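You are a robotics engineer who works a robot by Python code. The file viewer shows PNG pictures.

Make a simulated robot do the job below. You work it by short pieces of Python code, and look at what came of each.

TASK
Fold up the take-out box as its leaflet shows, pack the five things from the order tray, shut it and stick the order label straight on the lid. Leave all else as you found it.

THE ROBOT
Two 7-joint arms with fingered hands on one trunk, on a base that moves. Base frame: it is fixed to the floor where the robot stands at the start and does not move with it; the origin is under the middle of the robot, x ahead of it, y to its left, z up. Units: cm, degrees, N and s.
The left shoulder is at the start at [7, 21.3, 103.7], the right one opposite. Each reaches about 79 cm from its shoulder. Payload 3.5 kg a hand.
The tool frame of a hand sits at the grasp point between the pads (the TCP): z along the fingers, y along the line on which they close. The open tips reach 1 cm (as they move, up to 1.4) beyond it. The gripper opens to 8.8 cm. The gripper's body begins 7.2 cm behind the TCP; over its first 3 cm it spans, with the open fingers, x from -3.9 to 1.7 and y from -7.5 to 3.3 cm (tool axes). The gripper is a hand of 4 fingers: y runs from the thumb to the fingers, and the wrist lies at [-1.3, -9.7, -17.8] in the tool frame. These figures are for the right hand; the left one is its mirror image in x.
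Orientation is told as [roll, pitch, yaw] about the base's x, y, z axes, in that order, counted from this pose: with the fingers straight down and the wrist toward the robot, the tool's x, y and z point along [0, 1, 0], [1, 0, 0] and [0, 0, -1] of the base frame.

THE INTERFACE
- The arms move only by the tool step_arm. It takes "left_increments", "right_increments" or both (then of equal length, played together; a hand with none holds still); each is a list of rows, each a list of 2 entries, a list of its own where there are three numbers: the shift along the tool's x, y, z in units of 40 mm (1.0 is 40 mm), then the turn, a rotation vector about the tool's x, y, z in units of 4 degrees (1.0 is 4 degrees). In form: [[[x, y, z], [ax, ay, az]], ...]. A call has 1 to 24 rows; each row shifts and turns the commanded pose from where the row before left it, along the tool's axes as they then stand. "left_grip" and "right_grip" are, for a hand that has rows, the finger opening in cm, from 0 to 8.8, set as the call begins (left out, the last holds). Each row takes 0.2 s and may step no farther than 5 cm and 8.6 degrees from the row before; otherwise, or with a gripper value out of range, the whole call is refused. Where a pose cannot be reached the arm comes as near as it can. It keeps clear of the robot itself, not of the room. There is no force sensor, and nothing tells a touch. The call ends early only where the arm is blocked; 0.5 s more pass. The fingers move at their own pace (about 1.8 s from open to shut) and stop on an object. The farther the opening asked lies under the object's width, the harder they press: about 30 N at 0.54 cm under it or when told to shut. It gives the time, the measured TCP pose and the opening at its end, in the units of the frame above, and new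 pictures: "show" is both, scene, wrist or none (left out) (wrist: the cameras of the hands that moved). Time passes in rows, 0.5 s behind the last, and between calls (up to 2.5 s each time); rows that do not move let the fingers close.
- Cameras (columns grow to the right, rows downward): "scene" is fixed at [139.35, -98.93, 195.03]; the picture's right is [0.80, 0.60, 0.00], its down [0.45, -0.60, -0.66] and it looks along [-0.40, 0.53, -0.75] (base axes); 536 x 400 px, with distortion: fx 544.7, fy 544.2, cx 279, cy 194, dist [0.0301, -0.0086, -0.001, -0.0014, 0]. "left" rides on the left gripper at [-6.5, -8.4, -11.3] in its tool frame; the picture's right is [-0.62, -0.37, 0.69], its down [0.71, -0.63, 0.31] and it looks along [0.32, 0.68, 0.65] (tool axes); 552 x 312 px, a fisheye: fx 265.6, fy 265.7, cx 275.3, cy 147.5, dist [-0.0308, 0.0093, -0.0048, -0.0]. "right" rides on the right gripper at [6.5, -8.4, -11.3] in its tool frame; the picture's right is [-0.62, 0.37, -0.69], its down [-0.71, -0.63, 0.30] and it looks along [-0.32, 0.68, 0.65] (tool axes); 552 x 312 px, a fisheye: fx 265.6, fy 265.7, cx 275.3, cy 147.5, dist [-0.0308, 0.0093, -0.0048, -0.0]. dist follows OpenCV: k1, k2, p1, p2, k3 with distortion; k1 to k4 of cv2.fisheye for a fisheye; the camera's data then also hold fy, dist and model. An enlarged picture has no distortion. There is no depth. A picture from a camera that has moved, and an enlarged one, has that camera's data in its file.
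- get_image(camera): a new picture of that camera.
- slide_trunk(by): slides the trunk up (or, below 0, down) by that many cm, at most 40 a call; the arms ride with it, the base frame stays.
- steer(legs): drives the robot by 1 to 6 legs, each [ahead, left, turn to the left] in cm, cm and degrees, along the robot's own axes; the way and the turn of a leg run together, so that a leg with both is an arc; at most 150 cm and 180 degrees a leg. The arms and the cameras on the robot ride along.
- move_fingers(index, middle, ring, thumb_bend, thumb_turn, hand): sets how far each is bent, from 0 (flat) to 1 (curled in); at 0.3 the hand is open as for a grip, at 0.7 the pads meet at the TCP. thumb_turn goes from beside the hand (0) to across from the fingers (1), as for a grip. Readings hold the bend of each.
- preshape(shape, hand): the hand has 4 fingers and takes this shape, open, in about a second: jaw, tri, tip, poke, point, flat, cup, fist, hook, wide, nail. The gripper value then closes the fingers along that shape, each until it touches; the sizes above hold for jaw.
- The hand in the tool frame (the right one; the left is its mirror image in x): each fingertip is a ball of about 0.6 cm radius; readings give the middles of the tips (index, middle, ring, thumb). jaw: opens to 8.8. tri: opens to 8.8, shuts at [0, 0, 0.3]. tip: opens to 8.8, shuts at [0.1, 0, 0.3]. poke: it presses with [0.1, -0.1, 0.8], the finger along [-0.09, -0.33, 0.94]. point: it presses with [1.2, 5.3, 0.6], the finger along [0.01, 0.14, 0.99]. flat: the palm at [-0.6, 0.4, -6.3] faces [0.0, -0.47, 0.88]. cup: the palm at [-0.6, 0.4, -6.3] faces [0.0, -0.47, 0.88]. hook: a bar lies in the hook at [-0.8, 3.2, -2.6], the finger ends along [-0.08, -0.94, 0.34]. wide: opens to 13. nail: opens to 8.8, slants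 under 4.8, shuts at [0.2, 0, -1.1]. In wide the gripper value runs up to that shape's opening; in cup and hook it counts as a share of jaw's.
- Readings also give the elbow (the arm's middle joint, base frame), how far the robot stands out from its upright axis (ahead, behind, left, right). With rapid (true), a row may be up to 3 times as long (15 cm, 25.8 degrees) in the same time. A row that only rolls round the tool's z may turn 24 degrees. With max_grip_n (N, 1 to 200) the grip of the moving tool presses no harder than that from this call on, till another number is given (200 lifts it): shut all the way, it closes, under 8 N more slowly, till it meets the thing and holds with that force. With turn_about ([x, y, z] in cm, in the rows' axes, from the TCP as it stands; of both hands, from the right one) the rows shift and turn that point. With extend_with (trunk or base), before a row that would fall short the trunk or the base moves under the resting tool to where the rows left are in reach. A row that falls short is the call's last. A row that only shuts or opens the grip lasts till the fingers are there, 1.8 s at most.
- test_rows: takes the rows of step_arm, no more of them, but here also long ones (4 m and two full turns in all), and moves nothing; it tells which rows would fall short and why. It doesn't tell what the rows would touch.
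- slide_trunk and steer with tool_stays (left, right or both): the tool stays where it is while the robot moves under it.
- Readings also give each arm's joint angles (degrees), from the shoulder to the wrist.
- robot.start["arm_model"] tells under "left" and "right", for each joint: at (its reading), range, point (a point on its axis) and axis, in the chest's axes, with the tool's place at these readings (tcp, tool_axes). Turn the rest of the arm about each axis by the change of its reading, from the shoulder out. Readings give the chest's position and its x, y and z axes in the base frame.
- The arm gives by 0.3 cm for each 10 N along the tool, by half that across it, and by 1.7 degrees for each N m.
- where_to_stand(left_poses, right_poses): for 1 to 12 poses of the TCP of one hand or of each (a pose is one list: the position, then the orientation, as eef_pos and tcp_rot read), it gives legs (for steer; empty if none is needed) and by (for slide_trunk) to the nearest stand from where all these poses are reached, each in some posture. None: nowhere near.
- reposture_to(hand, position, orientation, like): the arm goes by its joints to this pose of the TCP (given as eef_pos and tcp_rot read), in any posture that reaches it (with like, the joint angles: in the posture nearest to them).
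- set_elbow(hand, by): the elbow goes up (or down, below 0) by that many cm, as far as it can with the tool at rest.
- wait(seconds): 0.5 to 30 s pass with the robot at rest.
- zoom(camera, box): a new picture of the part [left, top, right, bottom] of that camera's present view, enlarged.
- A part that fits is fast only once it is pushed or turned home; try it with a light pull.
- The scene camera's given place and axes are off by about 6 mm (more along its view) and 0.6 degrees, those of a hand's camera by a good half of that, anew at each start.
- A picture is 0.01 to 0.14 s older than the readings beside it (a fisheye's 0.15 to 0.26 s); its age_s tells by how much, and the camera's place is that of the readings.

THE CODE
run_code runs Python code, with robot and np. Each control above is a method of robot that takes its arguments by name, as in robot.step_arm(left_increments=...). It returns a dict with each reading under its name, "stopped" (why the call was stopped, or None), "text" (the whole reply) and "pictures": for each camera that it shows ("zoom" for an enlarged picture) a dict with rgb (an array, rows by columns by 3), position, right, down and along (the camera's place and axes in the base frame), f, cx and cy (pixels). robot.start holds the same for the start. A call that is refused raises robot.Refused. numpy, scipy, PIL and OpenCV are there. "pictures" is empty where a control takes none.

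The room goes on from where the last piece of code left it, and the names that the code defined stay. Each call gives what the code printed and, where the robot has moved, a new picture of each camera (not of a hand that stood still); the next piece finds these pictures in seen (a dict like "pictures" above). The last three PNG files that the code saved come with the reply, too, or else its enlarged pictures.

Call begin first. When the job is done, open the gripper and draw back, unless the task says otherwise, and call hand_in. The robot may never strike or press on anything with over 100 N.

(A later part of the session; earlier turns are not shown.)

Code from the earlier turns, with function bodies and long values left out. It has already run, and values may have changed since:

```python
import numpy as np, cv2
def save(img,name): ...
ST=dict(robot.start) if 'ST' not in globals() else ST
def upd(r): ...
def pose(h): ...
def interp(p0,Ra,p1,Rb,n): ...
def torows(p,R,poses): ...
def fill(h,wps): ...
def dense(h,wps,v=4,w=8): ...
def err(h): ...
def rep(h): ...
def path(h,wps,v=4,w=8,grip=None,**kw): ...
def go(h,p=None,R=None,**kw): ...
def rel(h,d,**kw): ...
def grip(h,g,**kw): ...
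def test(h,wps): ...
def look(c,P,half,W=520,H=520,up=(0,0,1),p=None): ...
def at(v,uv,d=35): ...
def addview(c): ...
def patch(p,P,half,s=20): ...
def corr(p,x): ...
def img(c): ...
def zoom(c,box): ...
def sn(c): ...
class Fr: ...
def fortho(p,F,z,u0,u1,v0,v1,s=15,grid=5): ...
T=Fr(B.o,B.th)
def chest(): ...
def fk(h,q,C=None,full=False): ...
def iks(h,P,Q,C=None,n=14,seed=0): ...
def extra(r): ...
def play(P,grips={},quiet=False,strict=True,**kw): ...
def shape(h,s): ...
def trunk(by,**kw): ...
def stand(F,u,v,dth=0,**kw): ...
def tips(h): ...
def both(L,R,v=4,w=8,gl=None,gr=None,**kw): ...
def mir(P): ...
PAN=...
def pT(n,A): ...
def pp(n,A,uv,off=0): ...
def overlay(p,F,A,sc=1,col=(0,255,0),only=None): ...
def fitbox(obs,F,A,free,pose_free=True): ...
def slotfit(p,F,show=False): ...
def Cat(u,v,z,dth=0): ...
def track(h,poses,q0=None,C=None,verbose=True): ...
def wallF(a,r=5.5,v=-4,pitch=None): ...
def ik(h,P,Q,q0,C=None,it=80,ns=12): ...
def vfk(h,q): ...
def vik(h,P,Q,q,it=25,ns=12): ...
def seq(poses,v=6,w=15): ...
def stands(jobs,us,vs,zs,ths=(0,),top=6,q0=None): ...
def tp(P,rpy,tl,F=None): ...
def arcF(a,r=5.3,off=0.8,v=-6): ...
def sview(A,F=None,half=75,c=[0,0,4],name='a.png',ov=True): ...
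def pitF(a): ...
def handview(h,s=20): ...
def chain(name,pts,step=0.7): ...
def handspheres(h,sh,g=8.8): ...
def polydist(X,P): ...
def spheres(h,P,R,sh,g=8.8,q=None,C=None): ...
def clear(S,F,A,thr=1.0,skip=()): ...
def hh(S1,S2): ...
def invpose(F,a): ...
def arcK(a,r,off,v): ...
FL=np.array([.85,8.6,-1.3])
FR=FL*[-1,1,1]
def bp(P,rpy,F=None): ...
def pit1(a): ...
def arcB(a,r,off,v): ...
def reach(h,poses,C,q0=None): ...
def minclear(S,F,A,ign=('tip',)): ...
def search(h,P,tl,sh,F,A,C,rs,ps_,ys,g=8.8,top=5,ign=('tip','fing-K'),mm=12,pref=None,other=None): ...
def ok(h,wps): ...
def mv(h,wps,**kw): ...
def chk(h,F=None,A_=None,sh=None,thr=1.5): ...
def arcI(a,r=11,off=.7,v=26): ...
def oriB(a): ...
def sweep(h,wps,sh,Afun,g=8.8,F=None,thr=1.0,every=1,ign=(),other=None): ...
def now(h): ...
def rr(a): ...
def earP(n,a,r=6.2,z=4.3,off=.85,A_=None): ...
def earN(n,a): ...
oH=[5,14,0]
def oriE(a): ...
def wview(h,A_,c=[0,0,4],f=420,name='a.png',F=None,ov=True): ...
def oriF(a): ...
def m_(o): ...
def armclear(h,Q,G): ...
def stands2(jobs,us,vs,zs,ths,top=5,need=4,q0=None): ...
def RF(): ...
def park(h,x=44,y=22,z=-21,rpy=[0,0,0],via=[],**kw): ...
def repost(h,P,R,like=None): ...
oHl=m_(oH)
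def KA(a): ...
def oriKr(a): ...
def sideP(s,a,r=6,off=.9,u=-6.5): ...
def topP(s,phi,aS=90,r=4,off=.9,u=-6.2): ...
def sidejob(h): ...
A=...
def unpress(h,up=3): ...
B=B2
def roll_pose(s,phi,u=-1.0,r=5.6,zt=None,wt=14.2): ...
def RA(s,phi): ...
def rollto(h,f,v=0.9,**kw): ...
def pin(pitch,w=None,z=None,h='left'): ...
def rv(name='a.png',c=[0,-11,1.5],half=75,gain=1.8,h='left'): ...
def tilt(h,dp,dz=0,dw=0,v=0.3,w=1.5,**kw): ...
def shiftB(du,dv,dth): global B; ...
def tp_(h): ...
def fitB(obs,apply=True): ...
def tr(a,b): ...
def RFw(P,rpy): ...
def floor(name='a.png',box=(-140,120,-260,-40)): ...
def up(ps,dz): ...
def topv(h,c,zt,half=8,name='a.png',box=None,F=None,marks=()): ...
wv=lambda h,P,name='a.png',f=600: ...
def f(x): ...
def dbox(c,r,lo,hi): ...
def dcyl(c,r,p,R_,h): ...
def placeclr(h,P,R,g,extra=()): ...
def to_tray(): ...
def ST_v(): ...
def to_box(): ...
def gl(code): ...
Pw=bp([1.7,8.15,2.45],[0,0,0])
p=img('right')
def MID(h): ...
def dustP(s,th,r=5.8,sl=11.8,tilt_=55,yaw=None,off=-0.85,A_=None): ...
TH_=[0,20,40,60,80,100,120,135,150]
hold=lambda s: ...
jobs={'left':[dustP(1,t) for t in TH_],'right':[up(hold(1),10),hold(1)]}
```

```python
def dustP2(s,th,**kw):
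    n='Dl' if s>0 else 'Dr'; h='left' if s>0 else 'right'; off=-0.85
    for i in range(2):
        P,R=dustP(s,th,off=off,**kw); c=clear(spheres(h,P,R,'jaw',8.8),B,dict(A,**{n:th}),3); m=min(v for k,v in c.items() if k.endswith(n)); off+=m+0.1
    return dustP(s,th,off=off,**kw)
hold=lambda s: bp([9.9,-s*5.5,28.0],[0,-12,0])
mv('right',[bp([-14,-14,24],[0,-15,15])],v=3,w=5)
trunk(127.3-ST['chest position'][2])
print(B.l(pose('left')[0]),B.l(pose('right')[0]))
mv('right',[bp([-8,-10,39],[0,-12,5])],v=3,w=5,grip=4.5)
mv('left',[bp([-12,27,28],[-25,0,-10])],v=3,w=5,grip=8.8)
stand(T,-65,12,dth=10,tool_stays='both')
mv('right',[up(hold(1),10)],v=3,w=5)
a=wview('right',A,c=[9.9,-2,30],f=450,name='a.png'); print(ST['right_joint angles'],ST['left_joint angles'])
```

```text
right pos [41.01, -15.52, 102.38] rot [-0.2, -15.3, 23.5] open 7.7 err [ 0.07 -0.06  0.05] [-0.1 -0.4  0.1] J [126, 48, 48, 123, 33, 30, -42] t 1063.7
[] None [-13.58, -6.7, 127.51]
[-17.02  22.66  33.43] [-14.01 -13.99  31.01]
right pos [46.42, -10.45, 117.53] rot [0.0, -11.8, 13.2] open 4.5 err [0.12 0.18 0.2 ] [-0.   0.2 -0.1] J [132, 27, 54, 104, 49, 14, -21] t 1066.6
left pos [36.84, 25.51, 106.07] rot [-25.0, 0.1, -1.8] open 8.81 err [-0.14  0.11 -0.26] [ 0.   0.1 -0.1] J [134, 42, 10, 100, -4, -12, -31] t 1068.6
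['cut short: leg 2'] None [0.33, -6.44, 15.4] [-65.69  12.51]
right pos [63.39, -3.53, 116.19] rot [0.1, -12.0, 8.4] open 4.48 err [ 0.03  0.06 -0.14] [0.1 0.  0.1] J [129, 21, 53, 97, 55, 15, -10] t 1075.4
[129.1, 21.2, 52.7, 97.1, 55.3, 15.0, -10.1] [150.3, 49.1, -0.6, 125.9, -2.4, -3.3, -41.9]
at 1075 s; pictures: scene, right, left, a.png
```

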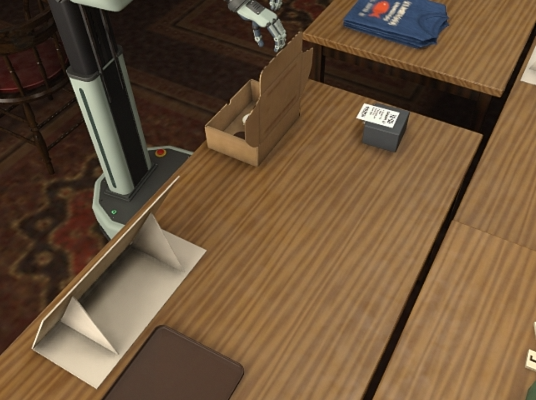

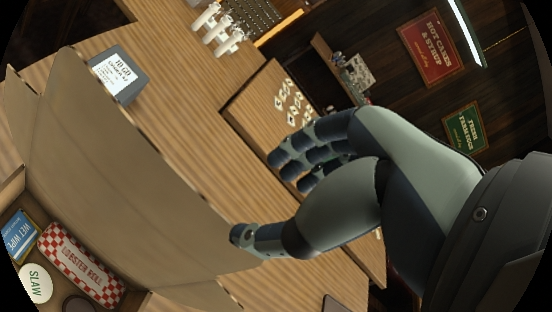

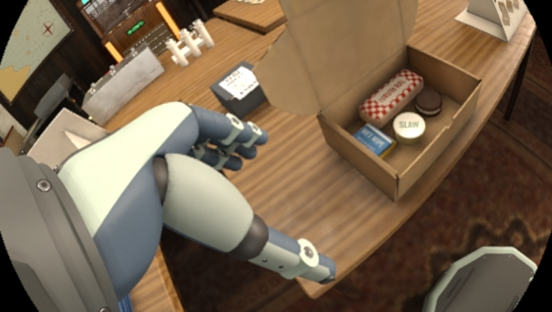

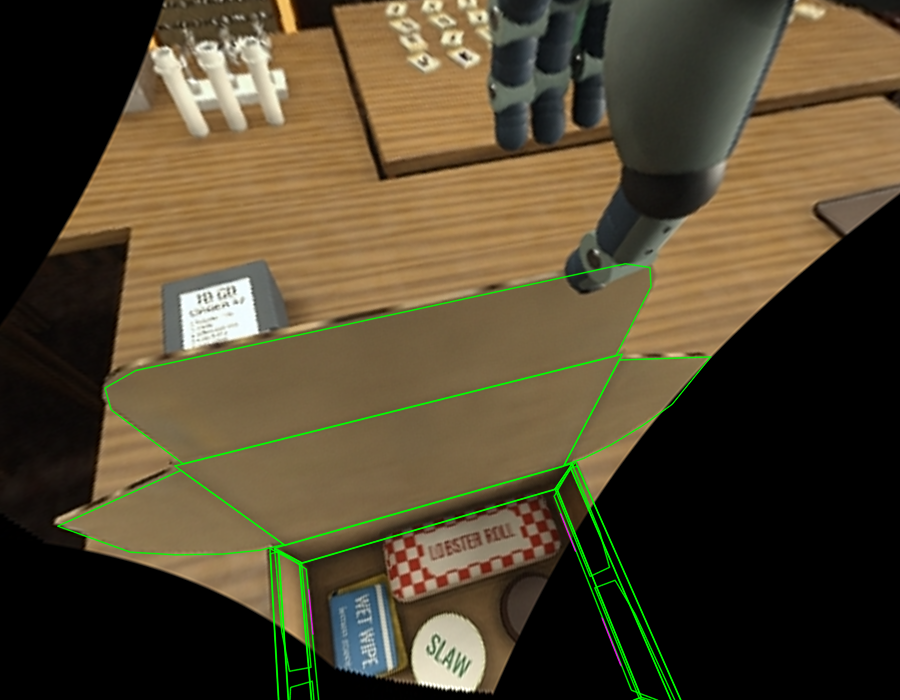

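```python
H=bp([10.05,-5.5,28.2],[0,-10,0])
mv('right',[up(H,5),H],v=1.5)
grip('right',0.0,max_grip_n=15); print(ST['right_opening'],[B.l(t).round(2) for t in tips('right')])
D0=dustP2(1,0)
off_=lambda ps,d:(ps[0]+B.R@np.array(d,float),ps[1])
W=[off_(D0,[-4,9,5]),off_(D0,[1.5,7,4]),off_(D0,[1.5,0,0])]
sweep('left',W,'jaw',A,thr=2.5,other=now('right'))
mv('left',W,v=2.5,w=5)
sview(A,half=85,c=[5,5,18],name='b.png'); a=wview('left',A,c=[9,13,18],f=400,name='a.png')
```

```text
right pos [63.53, -3.61, 106.48] rot [-0.3, -10.1, 8.2] open 4.48 err [ 0.02 -0.04 -0.05] [-0.3 -0.1 -0.2] J [118, 19, 49, 96, 49, 24, -9] t 1077.4
right pos [63.48, -3.58, 106.53] rot [-0.2, -10.1, 8.3] open 0.0 err [-0.03 -0.01  0.  ] [-0.2 -0.1 -0.1] J [118, 19, 49, 96, 49, 24, -9] t 1079.5
0.0 [array([10.6 , -5.07, 27.86]), array([10.67, -6.41, 27.96]), array([10.64, -7.95, 28.29]), array([ 9.27, -5.53, 27.68])]
0 [102, 48, 35, 77, -22, -35, -20] 0.0 {}
1 [92, 39, 44, 60, -22, -39, -15] 0.0 {}
2 [88, 33, 45, 63, -21, -29, -18] 0.0 {'fing-Dl': 1.6, 'tip-Dl': 1.3}
left pos [56.85, 19.7, 99.28] rot [-54.7, 0.2, 0.5] open 8.81 err [-0.05  0.05  0.14] [0.3 0.2 0.2] J [91, 32, 38, 65, -27, -26, -13] t 1083.1
at 1083 s; pictures: scene, right, left, b.png, a.png
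```

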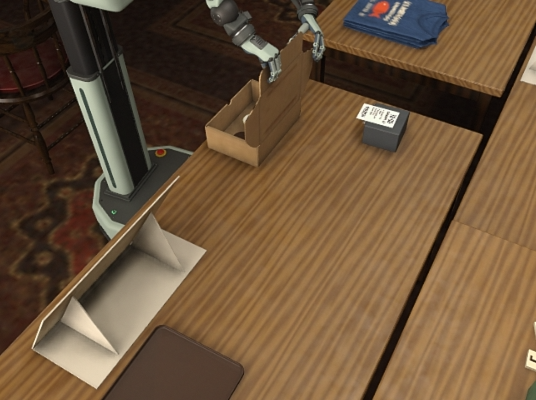

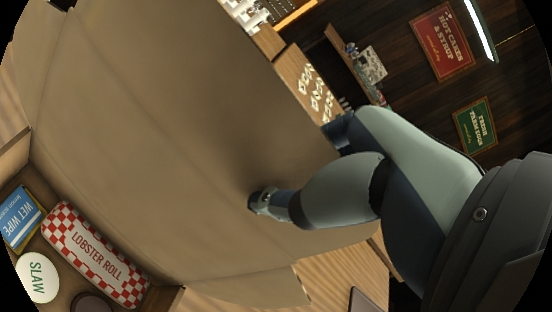

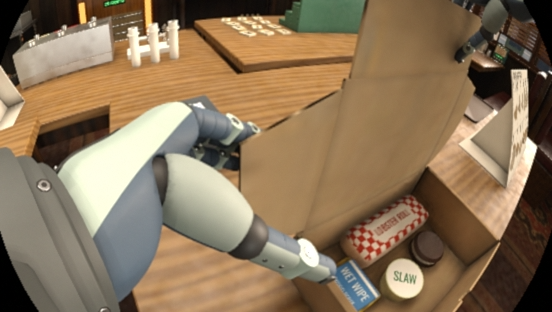

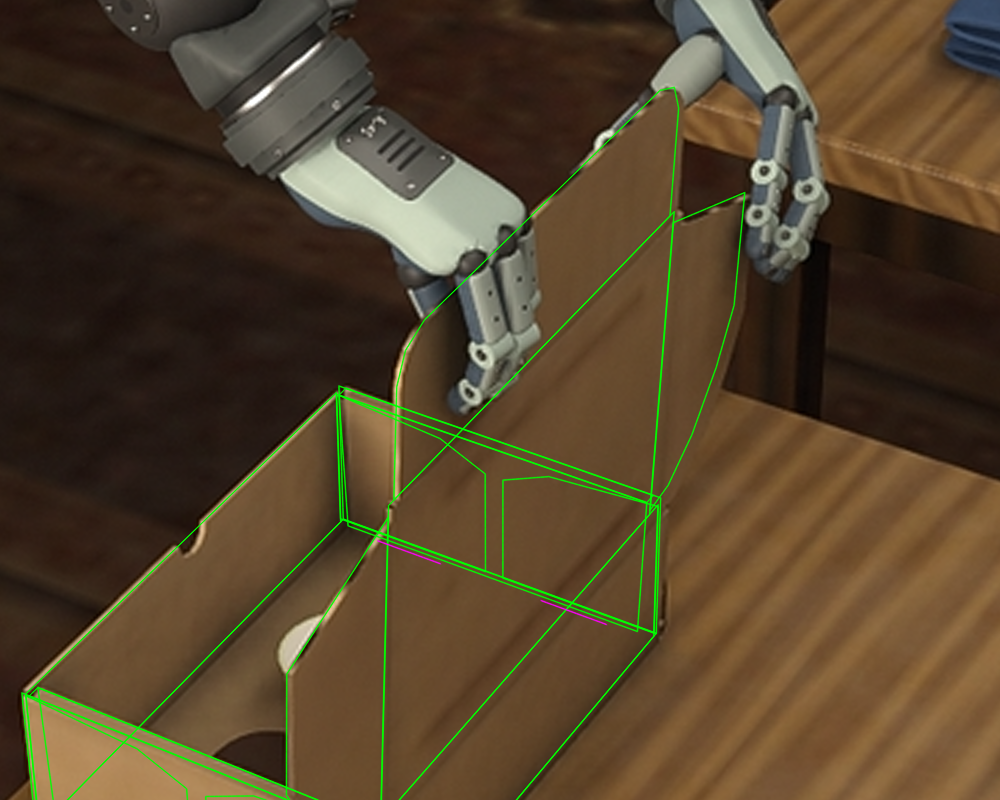

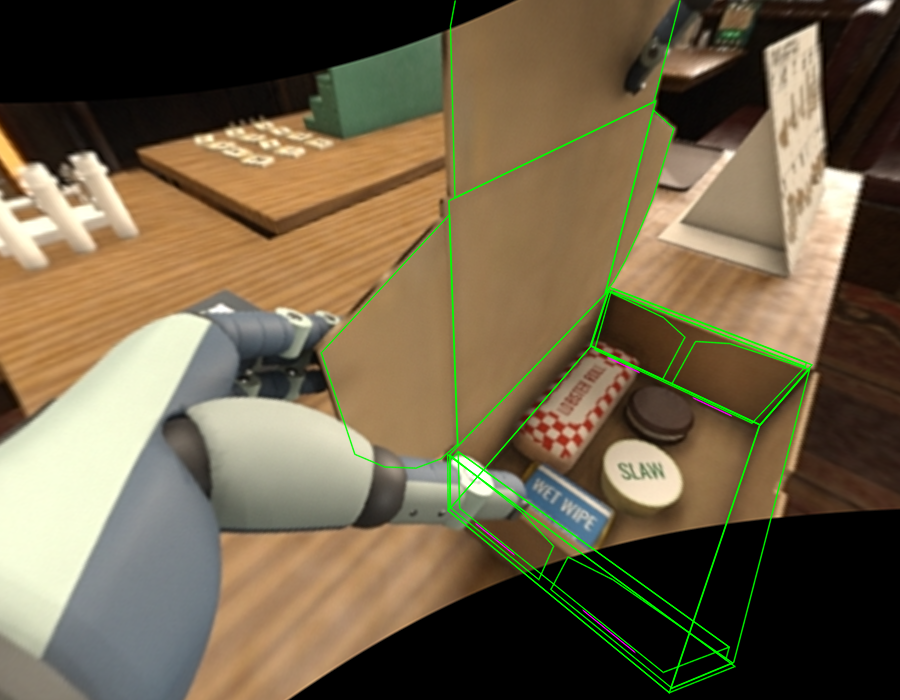

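```python
grip('right',0.0,max_grip_n=200)
mv('left',[dustP2(1,t) for t in (0,20,40)],v=0.8,w=3)
sview(dict(A,Dl=40),half=85,c=[5,5,14],name='b.png'); a=wview('left',dict(A,Dl=40),c=[5,8,14],f=400,name='a.png')
```

```text
right pos [63.52, -3.52, 106.53] rot [-0.3, -10.0, 8.6] open 0.0 err [0.01 0.05 0.  ] [-0.3 -0.   0.2] J [118, 20, 49, 96, 49, 24, -10] t 1083.8
left pos [52.05, 17.86, 99.46] rot [-55.0, 0.3, 5.7] open 8.77 err [ 0.08 -0.04  0.16] [-0.   0.3  0. ] J [99, 39, 33, 88, -25, -10, -19] t 1085.9
at 1086 s; pictures: scene, left, b.png, a.png
```

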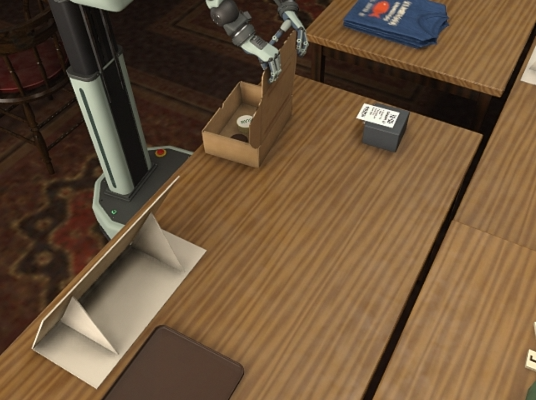

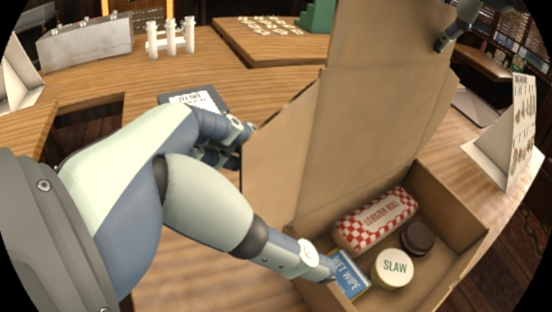

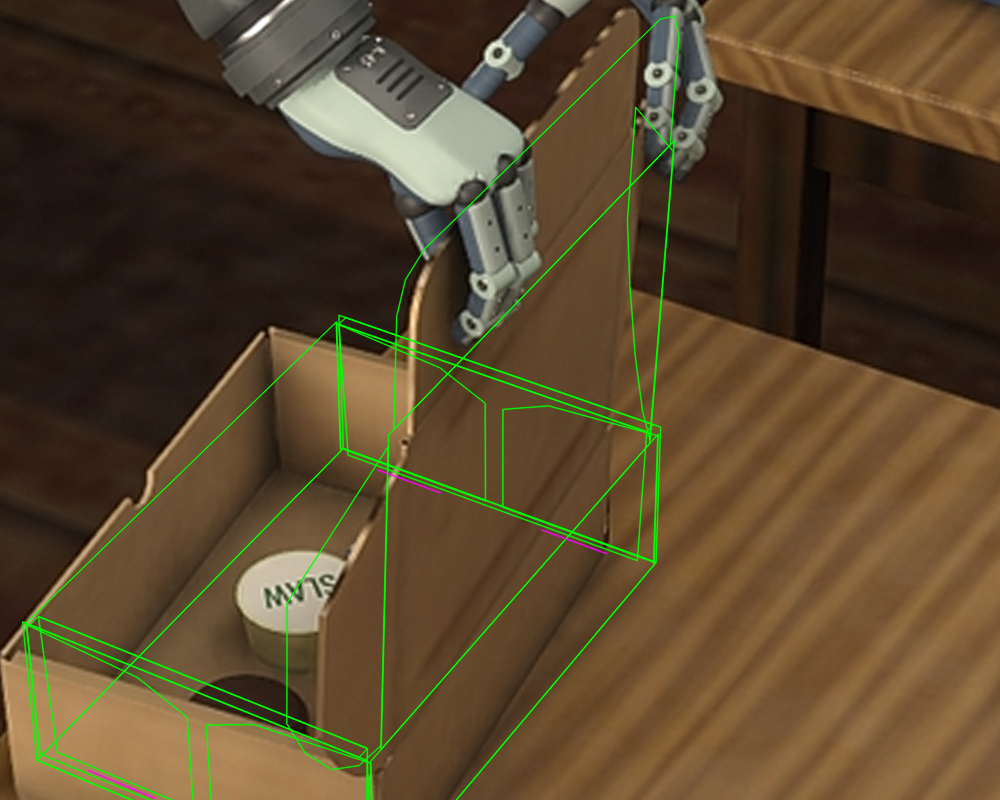

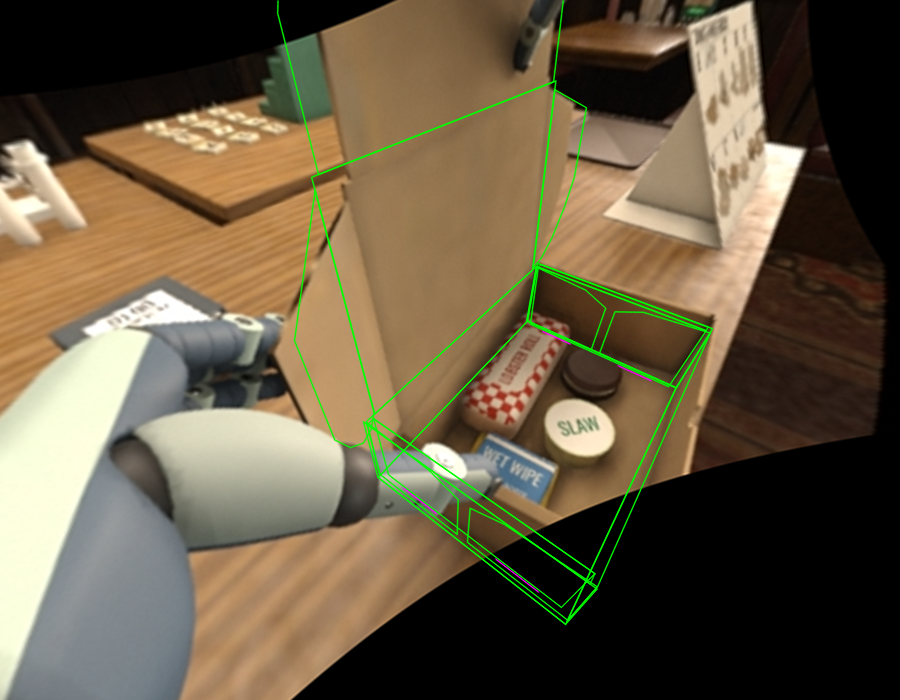

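```python
z=sview(dict(A,Dl=40),half=85,c=[5,5,14],name='b.png',ov=False)
Bold=B
fitB([(z,(270,329),[-9.2,13.3,8.3]),(z,(3,655),[-9.2,-13.3,8.3]),(z,(143,486),[-9.2,0,8.15]),(z,(607,562),[9.1,13.2,-0.2])])
print([T.l(B.w([-9,s_*13.3,0])).round(1) for s_ in (1,-1)])
save(overlay(z,B,dict(A,Dl=12)),'a.png')
Bnow=B; B=Bold
print([B.l(t).round(2) for t in tips('left')],[B.l(t).round(2) for t in tips('right')])
```

```text
[-0.79 -1.48  6.17] res cm [ 0.02 -0.01 -0.16  0.12 -0.01  0.02  0.15 -0.17]
B [-13.63   9.83   0.  ] 5.72
[array([-23.9,  22.2,   0. ]), array([-21.3,  -4.3,   0. ])]
[array([ 6.76, 16.74, 21.39]), array([ 6.76, 17.35, 20.15]), array([ 6.89, 18.31, 19.11]), array([-3.22, 17.49, 21.12])] [array([10.53, -4.94, 28.07]), array([10.58, -6.51, 28.03]), array([10.96, -7.81, 28.32]), array([ 9.68, -5.6 , 27.8 ])]
at 1086 s; pictures: b.png, a.png
```

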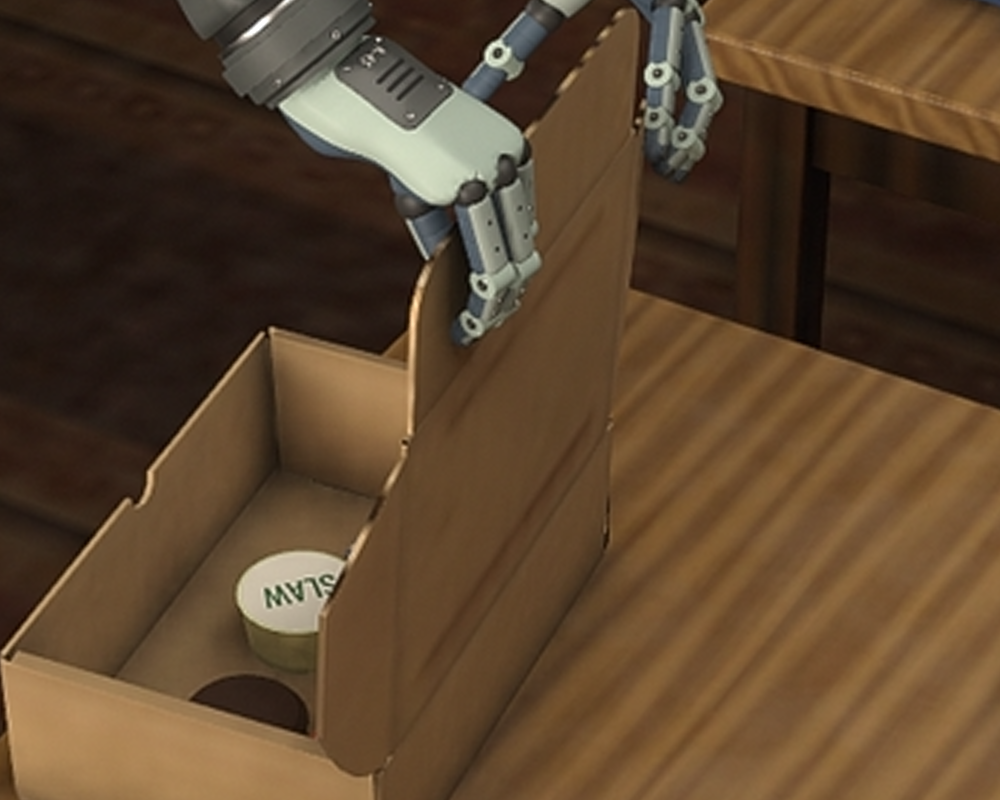

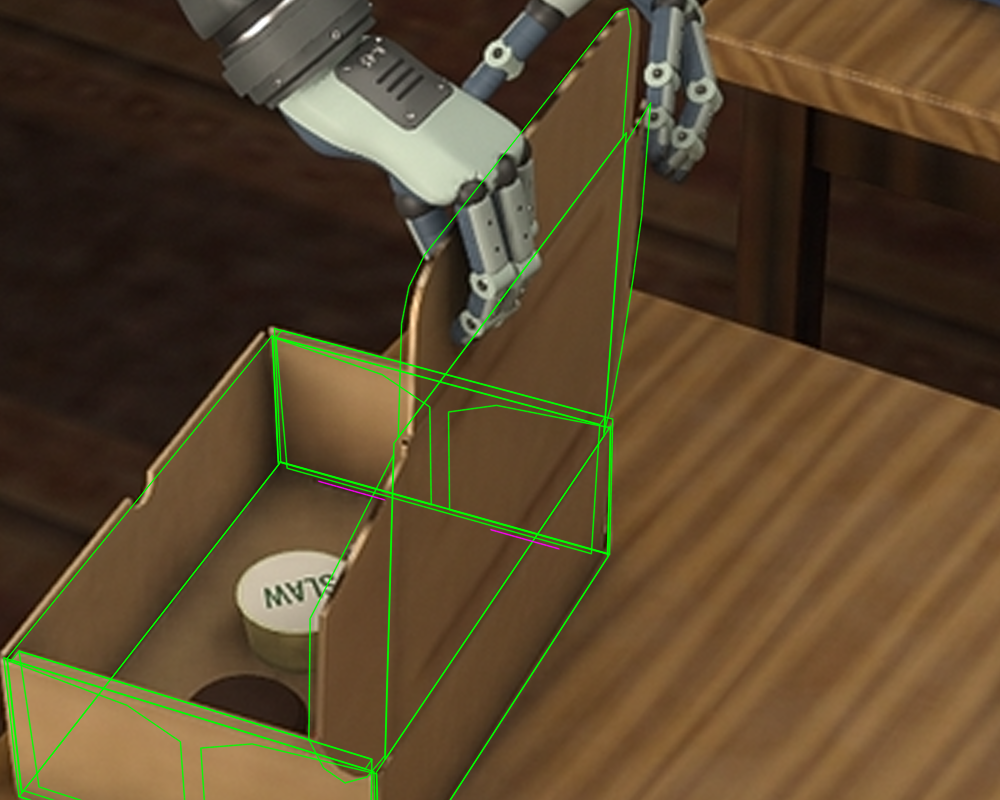

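```python
mv('left',[dustP2(1,20),off_(D0,[1.0,0,0]),off_(D0,[1.0,7,4]),off_(D0,[-6,11,6])],v=1.5,w=4)
grip('right',4.5)
mv('right',[up(H,10)],v=1.5)
B=Bnow
z=sview(A,half=85,c=[2,0,14],name='b.png')
a=wview('left',A,c=[3,3,12],f=480,name='a.png')
```

```text
left pos [47.81, 29.45, 105.14] rot [-55.0, 0.3, 0.4] open 8.72 err [-0.08  0.   -0.  ] [-0.   0.3  0.1] J [110, 52, 27, 82, -25, -35, -20] t 1089.7
right pos [63.39, -3.42, 106.64] rot [-0.2, -10.0, 8.2] open 4.51 err [-0.12  0.15  0.11] [-0.2 -0.  -0.2] J [118, 20, 49, 96, 50, 24, -9] t 1092.4
right pos [63.39, -3.49, 116.39] rot [-0.2, -9.9, 8.2] open 4.51 err [-0.12  0.08 -0.14] [-0.2  0.1 -0.2] J [129, 21, 54, 95, 56, 12, -11] t 1094.2
at 1094 s; pictures: scene, right, left, b.png, a.png
```

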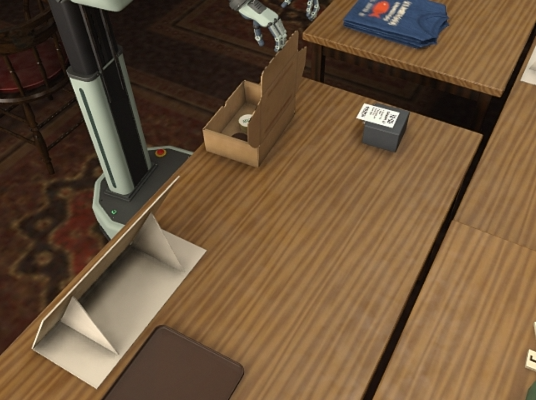

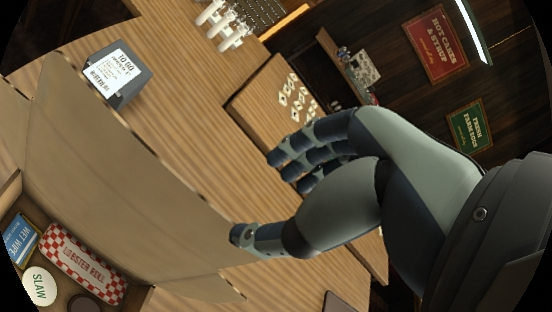

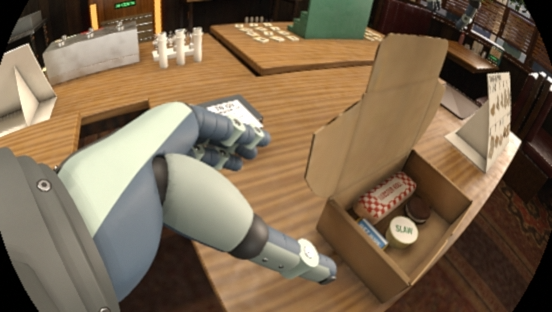

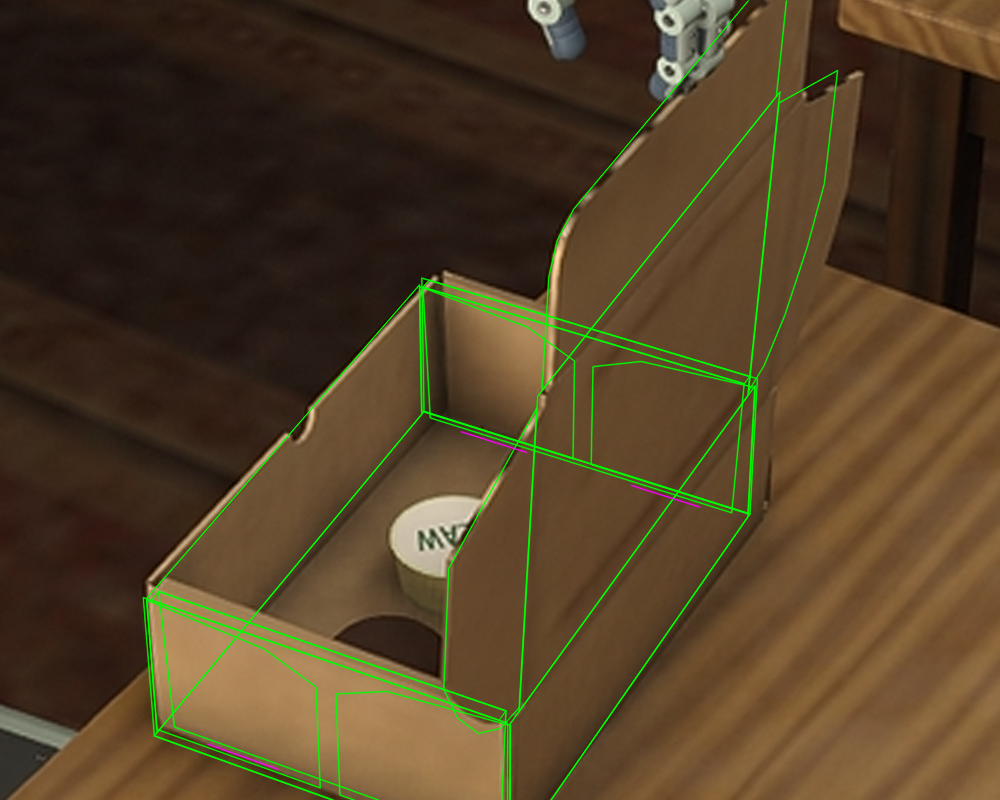

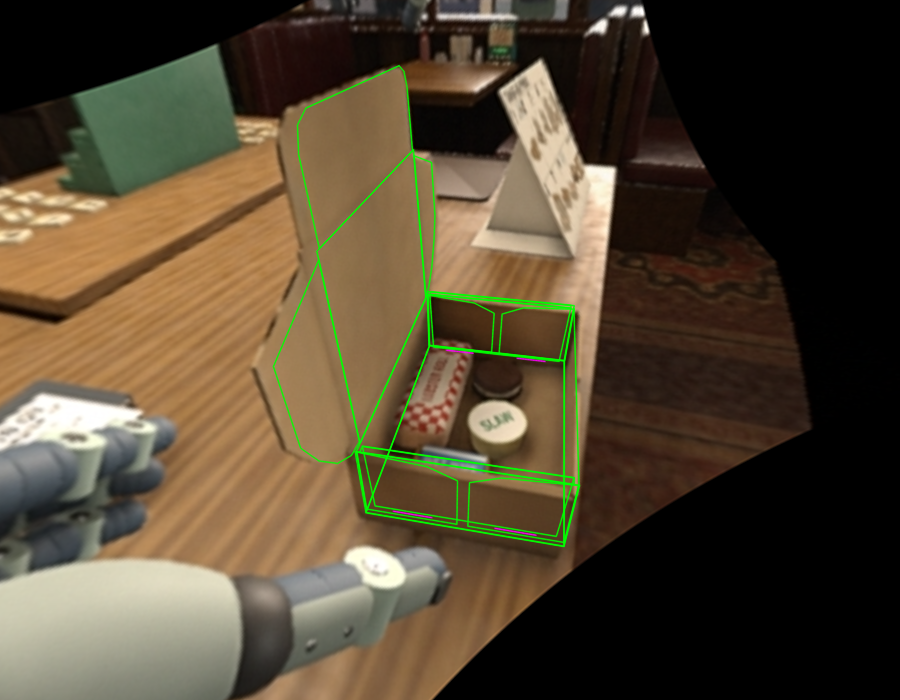

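```python
shiftB(0.3,0.6,-1.7)
mv('right',[bp([-4,-10,39],[0,-5,0],T),bp([-16,-8,30],[0,10,0],T)],v=3,w=5)
mv('left',[bp([-18,36,28],[-10,10,0],T)],v=3,w=5)
stand(T,-78,10.5,dth=0); trunk(-10)
shape('left','flat'); shape('right','flat')
pl=lambda u,z:tp([u,10.5+11,z],oHl,FL,T); pr=lambda u,z:tp([u,10.5-11,z],oH,FR,T)
print(T.l(pose('left')[0]),T.l(pose('right')[0]))
sweep('left',[pl(-27,12),pl(-27,2),pl(-16,2)],'flat',A,thr=1); sweep('right',[pr(-27,12),pr(-27,2),pr(-16,2)],'flat',A,thr=1)
print(ok('left',[pl(-27,12),pl(-27,2),pl(-16,2)]),ok('right',[pr(-27,12),pr(-27,2),pr(-16,2)]))
```

```text
B [-13.39  10.46   0.  ] 4.02
right pos [52.42, -19.29, 108.34] rot [0.0, 10.2, 8.3] open 4.51 err [-0.15 -0.15  0.01] [-0.   0.2 -0.5] J [136, 49, 44, 121, 59, 5, -18] t 1097.2
left pos [43.99, 23.91, 106.51] rot [-9.9, 10.1, 9.0] open 8.72 err [ 0.1  -0.13  0.18] [0.1 0.1 0.2] J [142, 23, 15, 115, 13, -4, -14] t 1099.6
[] None [-11.43, -10.4, 8.6] [-77.92  10.39]
[] None [-10.83, -10.41, 117.46]
[-27.84  28.39  18.19] [-31.18 -15.66  20.01]
0 [127, 19, 41, 126, 42, 12, 8] 0.0 {}
1 [107, 19, 41, 117, 40, 26, 1] 0.0 {}
2 [102, 17, 44, 90, 37, 9, -14] 0.0 {'fing-F': -0.8, 'tip-F': -0.0, 'tip-Fl': -0.7, 'tip-Sl': -0.7, 'fing-Fl': -0.7, 'fing-Sl': -0.8, 'fing-Il': -0.5, 'tip-Il': -0.2, 'palm-F': -0.0, 'thumb-F': -0.5, 'ttip-F': -0.7, 'palm-Fl': 0.0, 'palm-Sl': -0.6, 'palm-Gl': -0.6, 'fing-Gl': -0.4, 'palm-Il': 0.0}
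0 [124, 22, 46, 125, 47, 13, 7] 0.0 {}
1 [106, 19, 42, 117, 41, 26, 0] 0.0 {}
2 [102, 16, 45, 90, 38, 9, -15] 0.0 {'fing-F': -0.9, 'tip-F': -0.7, 'fing-Fr': -0.5, 'tip-Fr': -0.2, 'tip-Sr': 0.1, 'tip-Ir': -0.7, 'thumb-F': -1.0, 'ttip-F': -0.7, 'fing-Sr': -0.3, 'fing-Ir': -0.8, 'palm-F': -0.2, 'palm-Fr': -0.0, 'palm-Sr': -0.1, 'palm-Gr': -0.7, 'fing-Gr': -0.9, 'palm-Ir': -0.6}
True True
at 1106 s; pictures: scene, right, left
```

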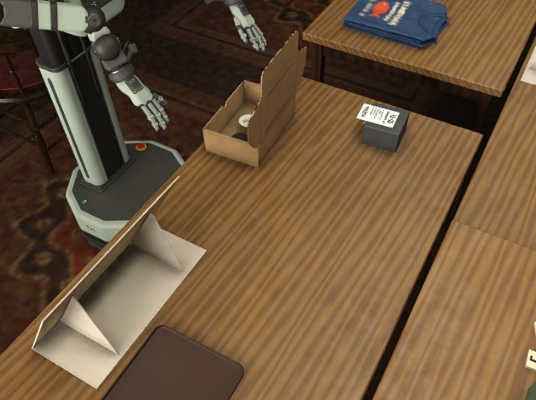

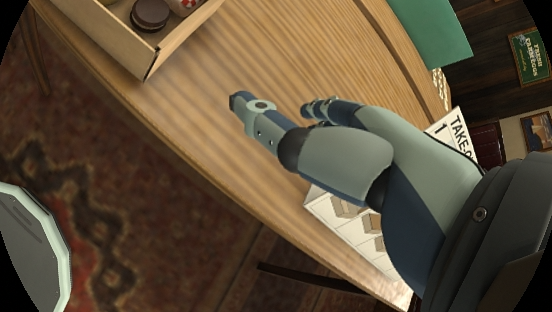

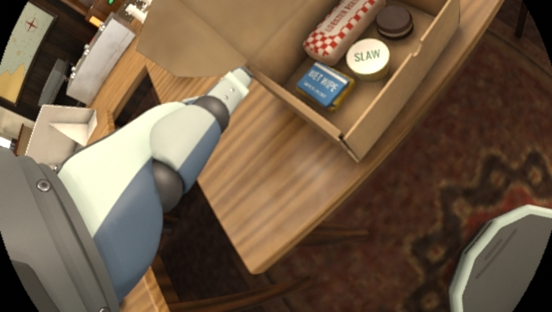

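```python
both([pl(-27,12),pl(-27,2)],[pr(-27,12),pr(-27,2)],v=2.5,w=5)
print(hh(now('left'),now('right')))
both([pl(-16,2)],[pr(-16,2)],v=0.6)
print([T.l(t).round(2) for t in tips('left')],[T.l(t).round(2) for t in tips('right')])
both([pl(-18,2.5),pl(-20,14)],[pr(-18,2.5),pr(-20,14)],v=2)
B=Fr(T.w([-6.2,10.6,0]),T.th)
z=sview(A,half=85,c=[2,0,14],name='b.png')
a=wview('right',A,c=[0,0,5],f=520,name='a.png')
```

```text
left pos [28.93, 6.14, 81.3] rot [-5.0, 13.9, 8.8] open 0.01 err [0.12 0.07 0.07] [ 0.  -0.1  0. ] J [118, 2, 22, 119, 20, 22, 11] t 1109.1
right pos [31.75, -13.68, 81.12] rot [5.0, 13.9, 8.6] open 0.0 err [-0.12  0.09 -0.11] [ 0.  -0.1 -0.2] J [104, 21, 46, 117, 45, 27, 0] t 1109.1
(4.5, 'cam', 'cam')
left pos [39.8, 7.87, 81.02] rot [-4.9, 13.9, 8.8] open 0.01 err [ 0.12  0.12 -0.21] [ 0.1 -0.1  0. ] J [113, 2, 20, 93, 16, 3, 2] t 1113.5
right pos [42.69, -12.16, 81.28] rot [5.0, 14.0, 8.7] open 0.0 err [-0.05 -0.07  0.05] [-0.  -0.  -0.1] J [102, 17, 46, 91, 39, 10, -15] t 1113.5
[array([-16.12,  19.83,   2.94]), array([-15.73,  21.66,   1.78]), array([-16.13,  23.64,   2.43]), array([-18.89,  17.56,   5.6 ])] [array([-16.62,   1.18,   2.81]), array([-15.56,  -0.69,   2.33]), array([-16.3 ,  -2.54,   2.68]), array([-19.02,   3.38,   5.98])]
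left pos [35.68, 6.97, 93.17] rot [-5.0, 13.9, 8.8] open 0.01 err [-0.05 -0.17 -0.06] [ 0.  -0.1  0. ] J [135, 6, 25, 112, 21, -2, 7] t 1115.6
right pos [38.62, -12.5, 93.28] rot [5.0, 13.8, 8.6] open 0.0 err [-0.17  0.2   0.05] [ 0.  -0.2 -0.2] J [119, 23, 53, 109, 51, 5, -5] t 1115.6
at 1116 s; pictures: scene, right, left, b.png, a.png
```

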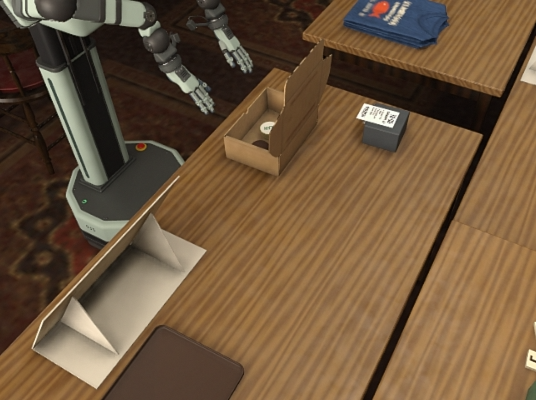

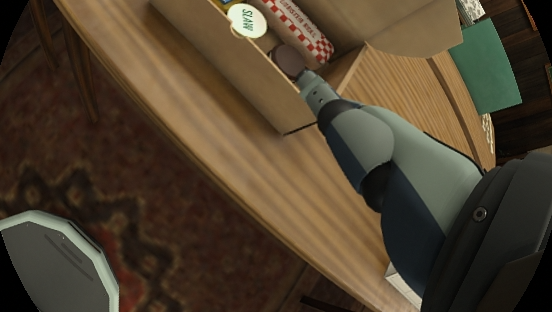

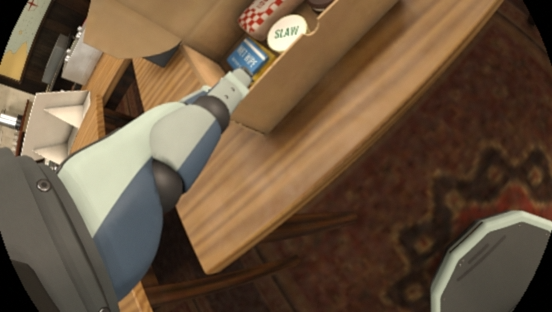

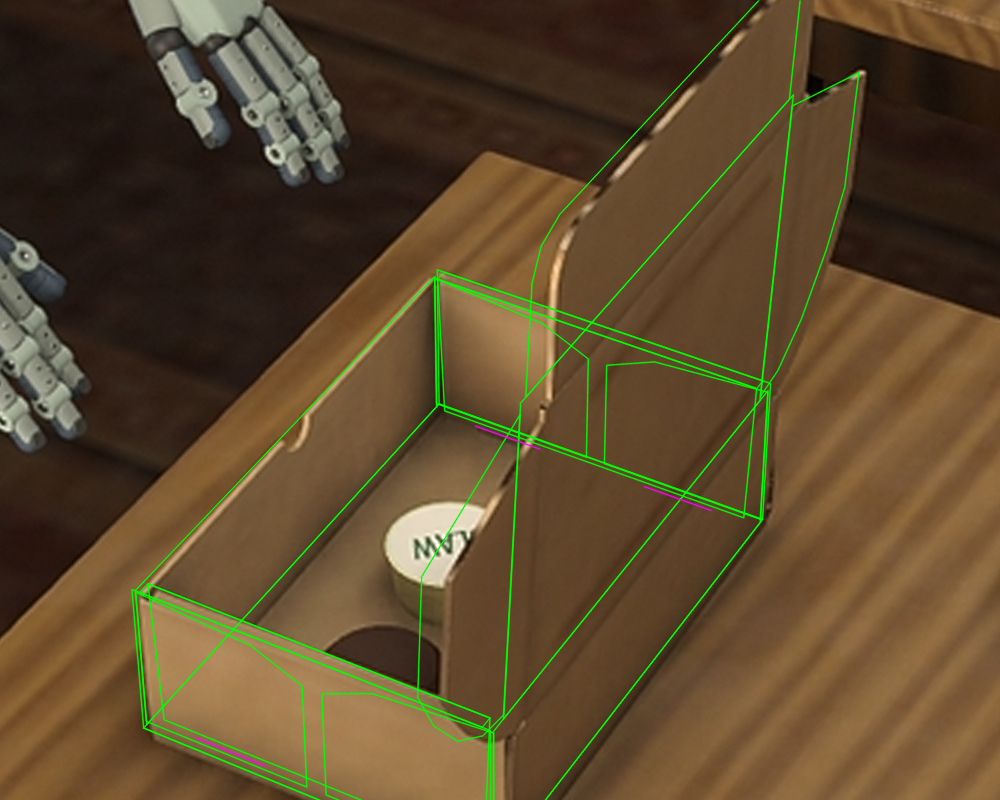

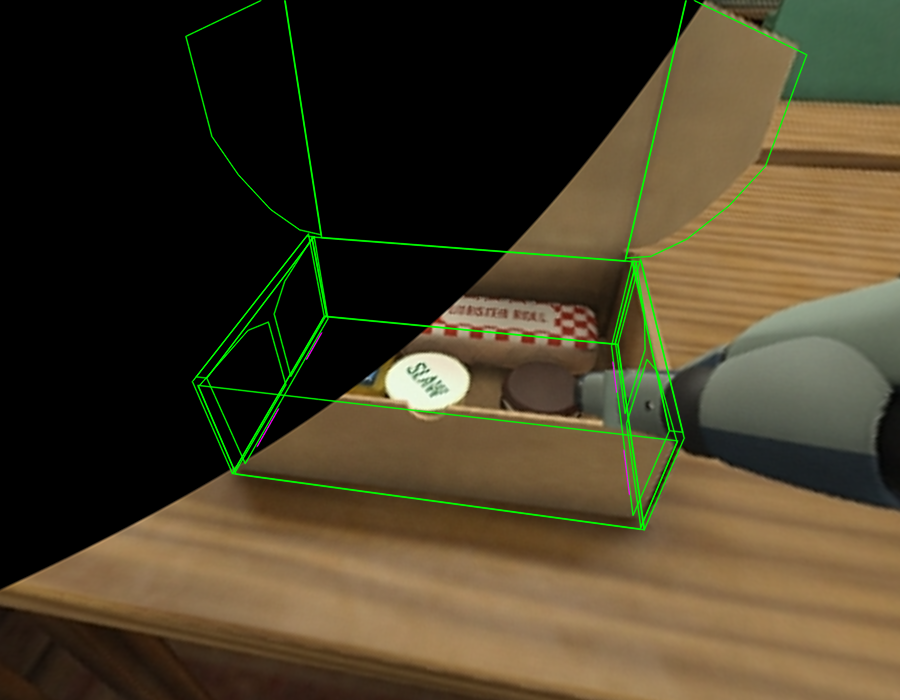

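```python
fitB([(z,(437,277),[-9.2,13.3,8.3]),(z,(143,596),[-9.2,-13.3,8.3]),(z,(297,428),[-9.2,0,8.15]),(z,(772,517),[9.1,13.2,-0.2]),(z,(155,740),[-9.1,-13.3,-0.2]),(z,(514,738),[9.1,-13.2,8.2])])
A.update(L=-3)
save(overlay(z,B,A),'a.png')
def tuckP(t,d=5.0,v=0.5,pitch=None,A_=None):
    A_=A_ or A; q=pp('T',dict(A_,T=t),(34.6+d,v),0)
    pt=np.interp(t,[0,20,60,110],[-10,-28,-58,-90]) if pitch is None else pitch
    return tp(q,[0,pt,0],[0,0,0.3])
TT=[0,15,30,45,60,75,90,100,108]
for h in ('right',):
    stands2({h:[up(tuckP(0),8)]+[tuckP(t) for t in TT]},[-75,-70,-65,-60,-55],[10,20,30,40],[100,105,110,115,120],[-15,0,15],top=6)
for t in TT: print(t,B.l(tuckP(t)[0]).round(1),clear(spheres('right',*tuckP(t),'jaw',0.3),B,dict(A,T=t),2.5))
```

```text
[0.57 0.08 1.35] res cm [-0.03 -0.2  -0.    0.07  0.03  0.05 -0.09  0.25  0.06 -0.07  0.04 -0.09]
B [-5.63 10.68  0.  ] 1.35
[-55.0, 40.0, 100.0, -15.0] margin 17 clr 31.8 | r 17 [143, 1, 27, 37, 28, -58, -33]->[77, 48, 79, 110, -67, 24, -131]
[-55.0, 40.0, 105.0, -15.0] margin 16 clr 33.0 | r 16 [143, 8, 40, 51, 40, -41, -42]->[66, 46, 85, 107, -68, 16, -134]
[-75.0, 20.0, 115.0, 15.0] margin 15 clr 32.9 | r 15 [121, 5, 3, 27, 17, -46, -8]->[102, 9, 3, 76, -9, 100, -16]
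[-75.0, 20.0, 120.0, 15.0] margin 14 clr 32.9 | r 14 [121, 8, 19, 35, 31, -32, -22]->[92, 8, 2, 66, -18, 101, -22]
[-60.0, 40.0, 105.0, -15.0] margin 14 clr 33.0 | r 14 [131, -3, 18, 26, 11, -59, -19]->[75, 38, 75, 92, -70, 20, -122]
[-70.0, 30.0, 120.0, 0.0] margin 14 clr 32.9 | r 14 [121, 5, 30, 39, 31, -30, -31]->[89, -2, -13, 62, -45, 101, -34]
0 [10.1  0.5 30.9] {'thumb-T': 1.2, 'ttip-T': 0.1, 'fing-T': 0.8, 'tip-T': -0.1}
15 [ 8.8  0.5 30.7] {'thumb-T': 1.1, 'ttip-T': 0.1, 'fing-T': 0.9, 'tip-T': -0.1}
30 [ 7.5  0.5 30.3] {'thumb-T': 1.1, 'ttip-T': 0.1, 'fing-T': 0.9, 'tip-T': -0.1}
45 [ 6.3  0.5 29.5] {'thumb-T': 1.0, 'ttip-T': 0.1, 'fing-T': 1.0, 'tip-T': -0.1}
60 [ 5.5  0.5 28.5] {'thumb-T': 0.9, 'ttip-T': 0.1, 'fing-T': 1.1, 'tip-T': -0.1}
75 [ 4.9  0.5 27.2] {'thumb-T': 0.7, 'ttip-T': 0.1, 'fing-T': 1.2, 'tip-T': -0.1}
90 [ 4.6  0.5 25.9] {'thumb-T': 0.5, 'ttip-T': 0.1, 'fing-T': 1.3, 'tip-T': -0.1}
100 [ 4.7  0.5 25. ] {'thumb-T': 0.4, 'ttip-T': 0.1, 'fing-T': 1.3, 'tip-T': -0.1}
108 [ 4.8  0.5 24.3] {'thumb-T': 0.3, 'ttip-T': 0.1, 'fing-T': 1.3, 'tip-T': -0.1}
at 1116 s; pictures: a.png
```

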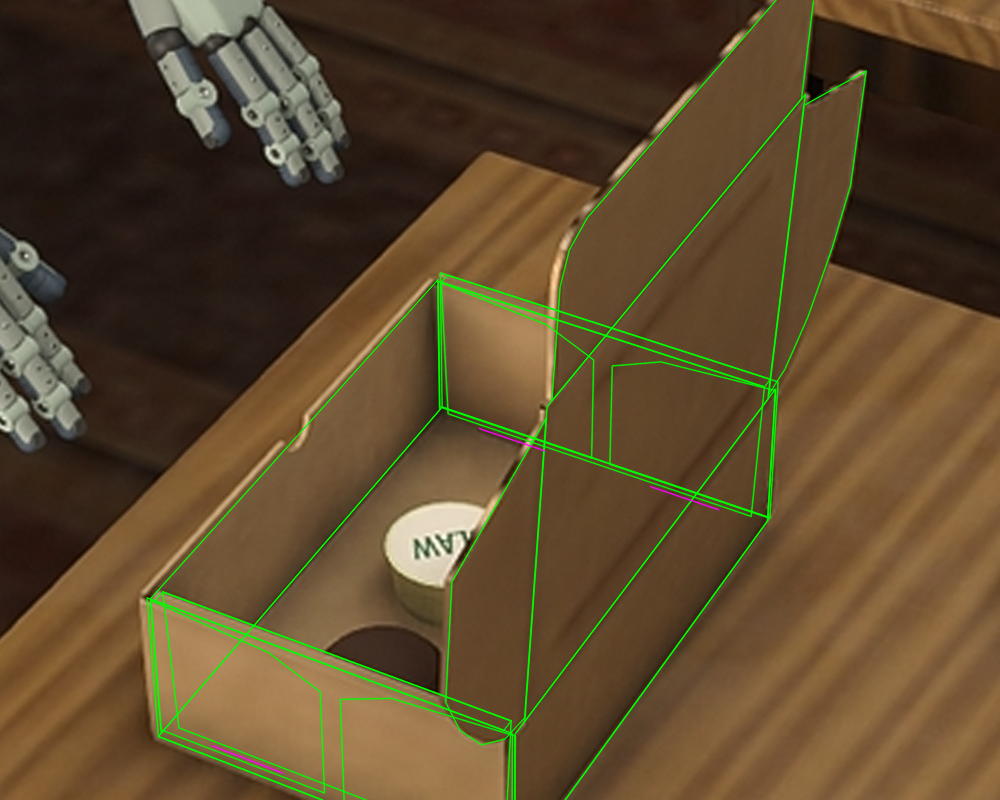

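```python
def tuckP(t,d=5.0,v=0.5,pitch=None,A_=None):
    A_=A_ or A; q=pp('T',dict(A_,T=t),(34.6+d,v),0)
    pt=np.interp(t,[0,20,55,102],[-10,-28,-50,-80]) if pitch is None else pitch
    return tp(q,[0,pt,0],[0,0,0.3])
us,vs,ths=[-70,-65,-60,-55],[20,26,32,38],[-15,0,15]
print('stage1'); stands2({'right':[up(tuckP(0),8)]+[tuckP(t) for t in (0,20,40,55)]},us,vs,[110,115,120,125],ths,top=6)
print('stage2'); stands2({'right':[tuckP(t) for t in (55,70,85,102)]+[off_(tuckP(102),[-6,0,2])]},us,vs,[85,90,95,100,105,110],ths,top=8)
```

```text
stage1
[-70.0, 20.0, 125.0, 15.0] margin 39 clr 41.0 | r 39 [128, 21, 34, 66, 40, -7, -25]->[116, 29, 22, 102, -1, 71, -33]
[-70.0, 20.0, 120.0, 15.0] margin 36 clr 41.0 | r 36 [132, 18, 32, 61, 42, -15, -26]->[123, 33, 27, 106, 10, 67, -31]
[-65.0, 32.0, 115.0, 0.0] margin 33 clr 40.6 | r 33 [134, 15, 37, 57, 40, -24, -36]->[121, 46, 40, 109, -10, 53, -65]
[-60.0, 20.0, 125.0, 0.0] margin 33 clr 39.3 | r 33 [129, 12, 51, 81, 48, 1, -20]->[112, 15, 39, 111, 24, 80, -18]
[-60.0, 38.0, 120.0, -15.0] margin 33 clr 41.0 | r 33 [127, 11, 48, 60, 37, -18, -41]->[107, 36, 44, 103, -27, 46, -78]
[-70.0, 38.0, 125.0, 15.0] margin 33 clr 41.0 | r 33 [137, 38, 17, 69, 26, -14, -38]->[114, 66, 21, 99, -40, 42, -83]
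stage2
[-70.0, 38.0, 95.0, -15.0] margin 36 clr 35.0 | r 36 [125, 21, 62, 67, 17, 15, -53]->[114, 35, 54, 94, -44, 43, -90]
[-70.0, 32.0, 90.0, -15.0] margin 34 clr 35.0 | r 34 [128, 12, 68, 59, 26, 13, -50]->[120, 29, 58, 94, -31, 51, -83]
[-70.0, 38.0, 90.0, -15.0] margin 34 clr 35.0 | r 34 [128, 18, 63, 58, 21, 8, -52]->[119, 36, 58, 93, -32, 42, -84]
[-65.0, 38.0, 85.0, -15.0] margin 34 clr 35.0 | r 34 [135, 23, 69, 67, 30, 8, -52]->[123, 45, 68, 104, -19, 44, -83]
[-70.0, 32.0, 95.0, -15.0] margin 33 clr 35.0 | r 33 [124, 16, 67, 67, 22, 21, -51]->[116, 26, 51, 95, -46, 53, -90]
[-70.0, 20.0, 85.0, 0.0] margin 32 clr 31.8 | r 32 [138, 14, 67, 63, 43, 19, -42]->[131, 33, 63, 104, -4, 67, -71]
[-70.0, 26.0, 95.0, -15.0] margin 31 clr 35.0 | r 31 [124, 8, 71, 65, 27, 25, -48]->[120, 16, 48, 94, -43, 63, -84]
[-65.0, 38.0, 90.0, -15.0] margin 31 clr 35.0 | r 31 [132, 28, 68, 76, 26, 16, -52]->[119, 45, 62, 107, -33, 45, -92]
at 1116 s; pictures: none, as the robot has not moved
```

```python
j1={'right':[up(tuckP(0),8)]+[tuckP(t) for t in (0,20,40,55)]}; j2={'right':[tuckP(t) for t in (55,70,85,102)]+[off_(tuckP(102),[-6,0,2])]}
us,vs,ths=[-70,-66,-62],[26,32,38],[-15,-8,0]
G1,W1,I1=stands(j1,us,vs,[112,116,120,124],ths,top=0); G2,W2,I2=stands(j2,us,vs,[90,95,100,105],ths,top=0)
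out=[]
for u_ in us:
  for v_ in vs:
    for t_ in ths:
        m1=(G1[:,0]==u_)&(G1[:,1]==v_)&(G1[:,3]==t_); m2=(G2[:,0]==u_)&(G2[:,1]==v_)&(G2[:,3]==t_)
        out.append((round(min(W1[m1].max(),W2[m2].max())),u_,v_,t_,G1[m1][W1[m1].argmax(),2],G2[m2][W2[m2].argmax(),2]))
out.sort(reverse=True); print(out[:8])
```

```text
[(28, -62, 38, -15, np.float64(124.0), np.float64(95.0)), (28, -66, 38, -8, np.float64(124.0), np.float64(90.0)), (26, -66, 38, 0, np.float64(120.0), np.float64(90.0)), (25, -70, 38, 0, np.float64(124.0), np.float64(90.0)), (25, -70, 32, 0, np.float64(124.0), np.float64(90.0)), (24, -62, 38, -8, np.float64(116.0), np.float64(90.0)), (24, -66, 32, -8, np.float64(124.0), np.float64(90.0)), (23, -70, 26, 0, np.float64(124.0), np.float64(90.0))]
at 1116 s; pictures: none, as the robot has not moved
```

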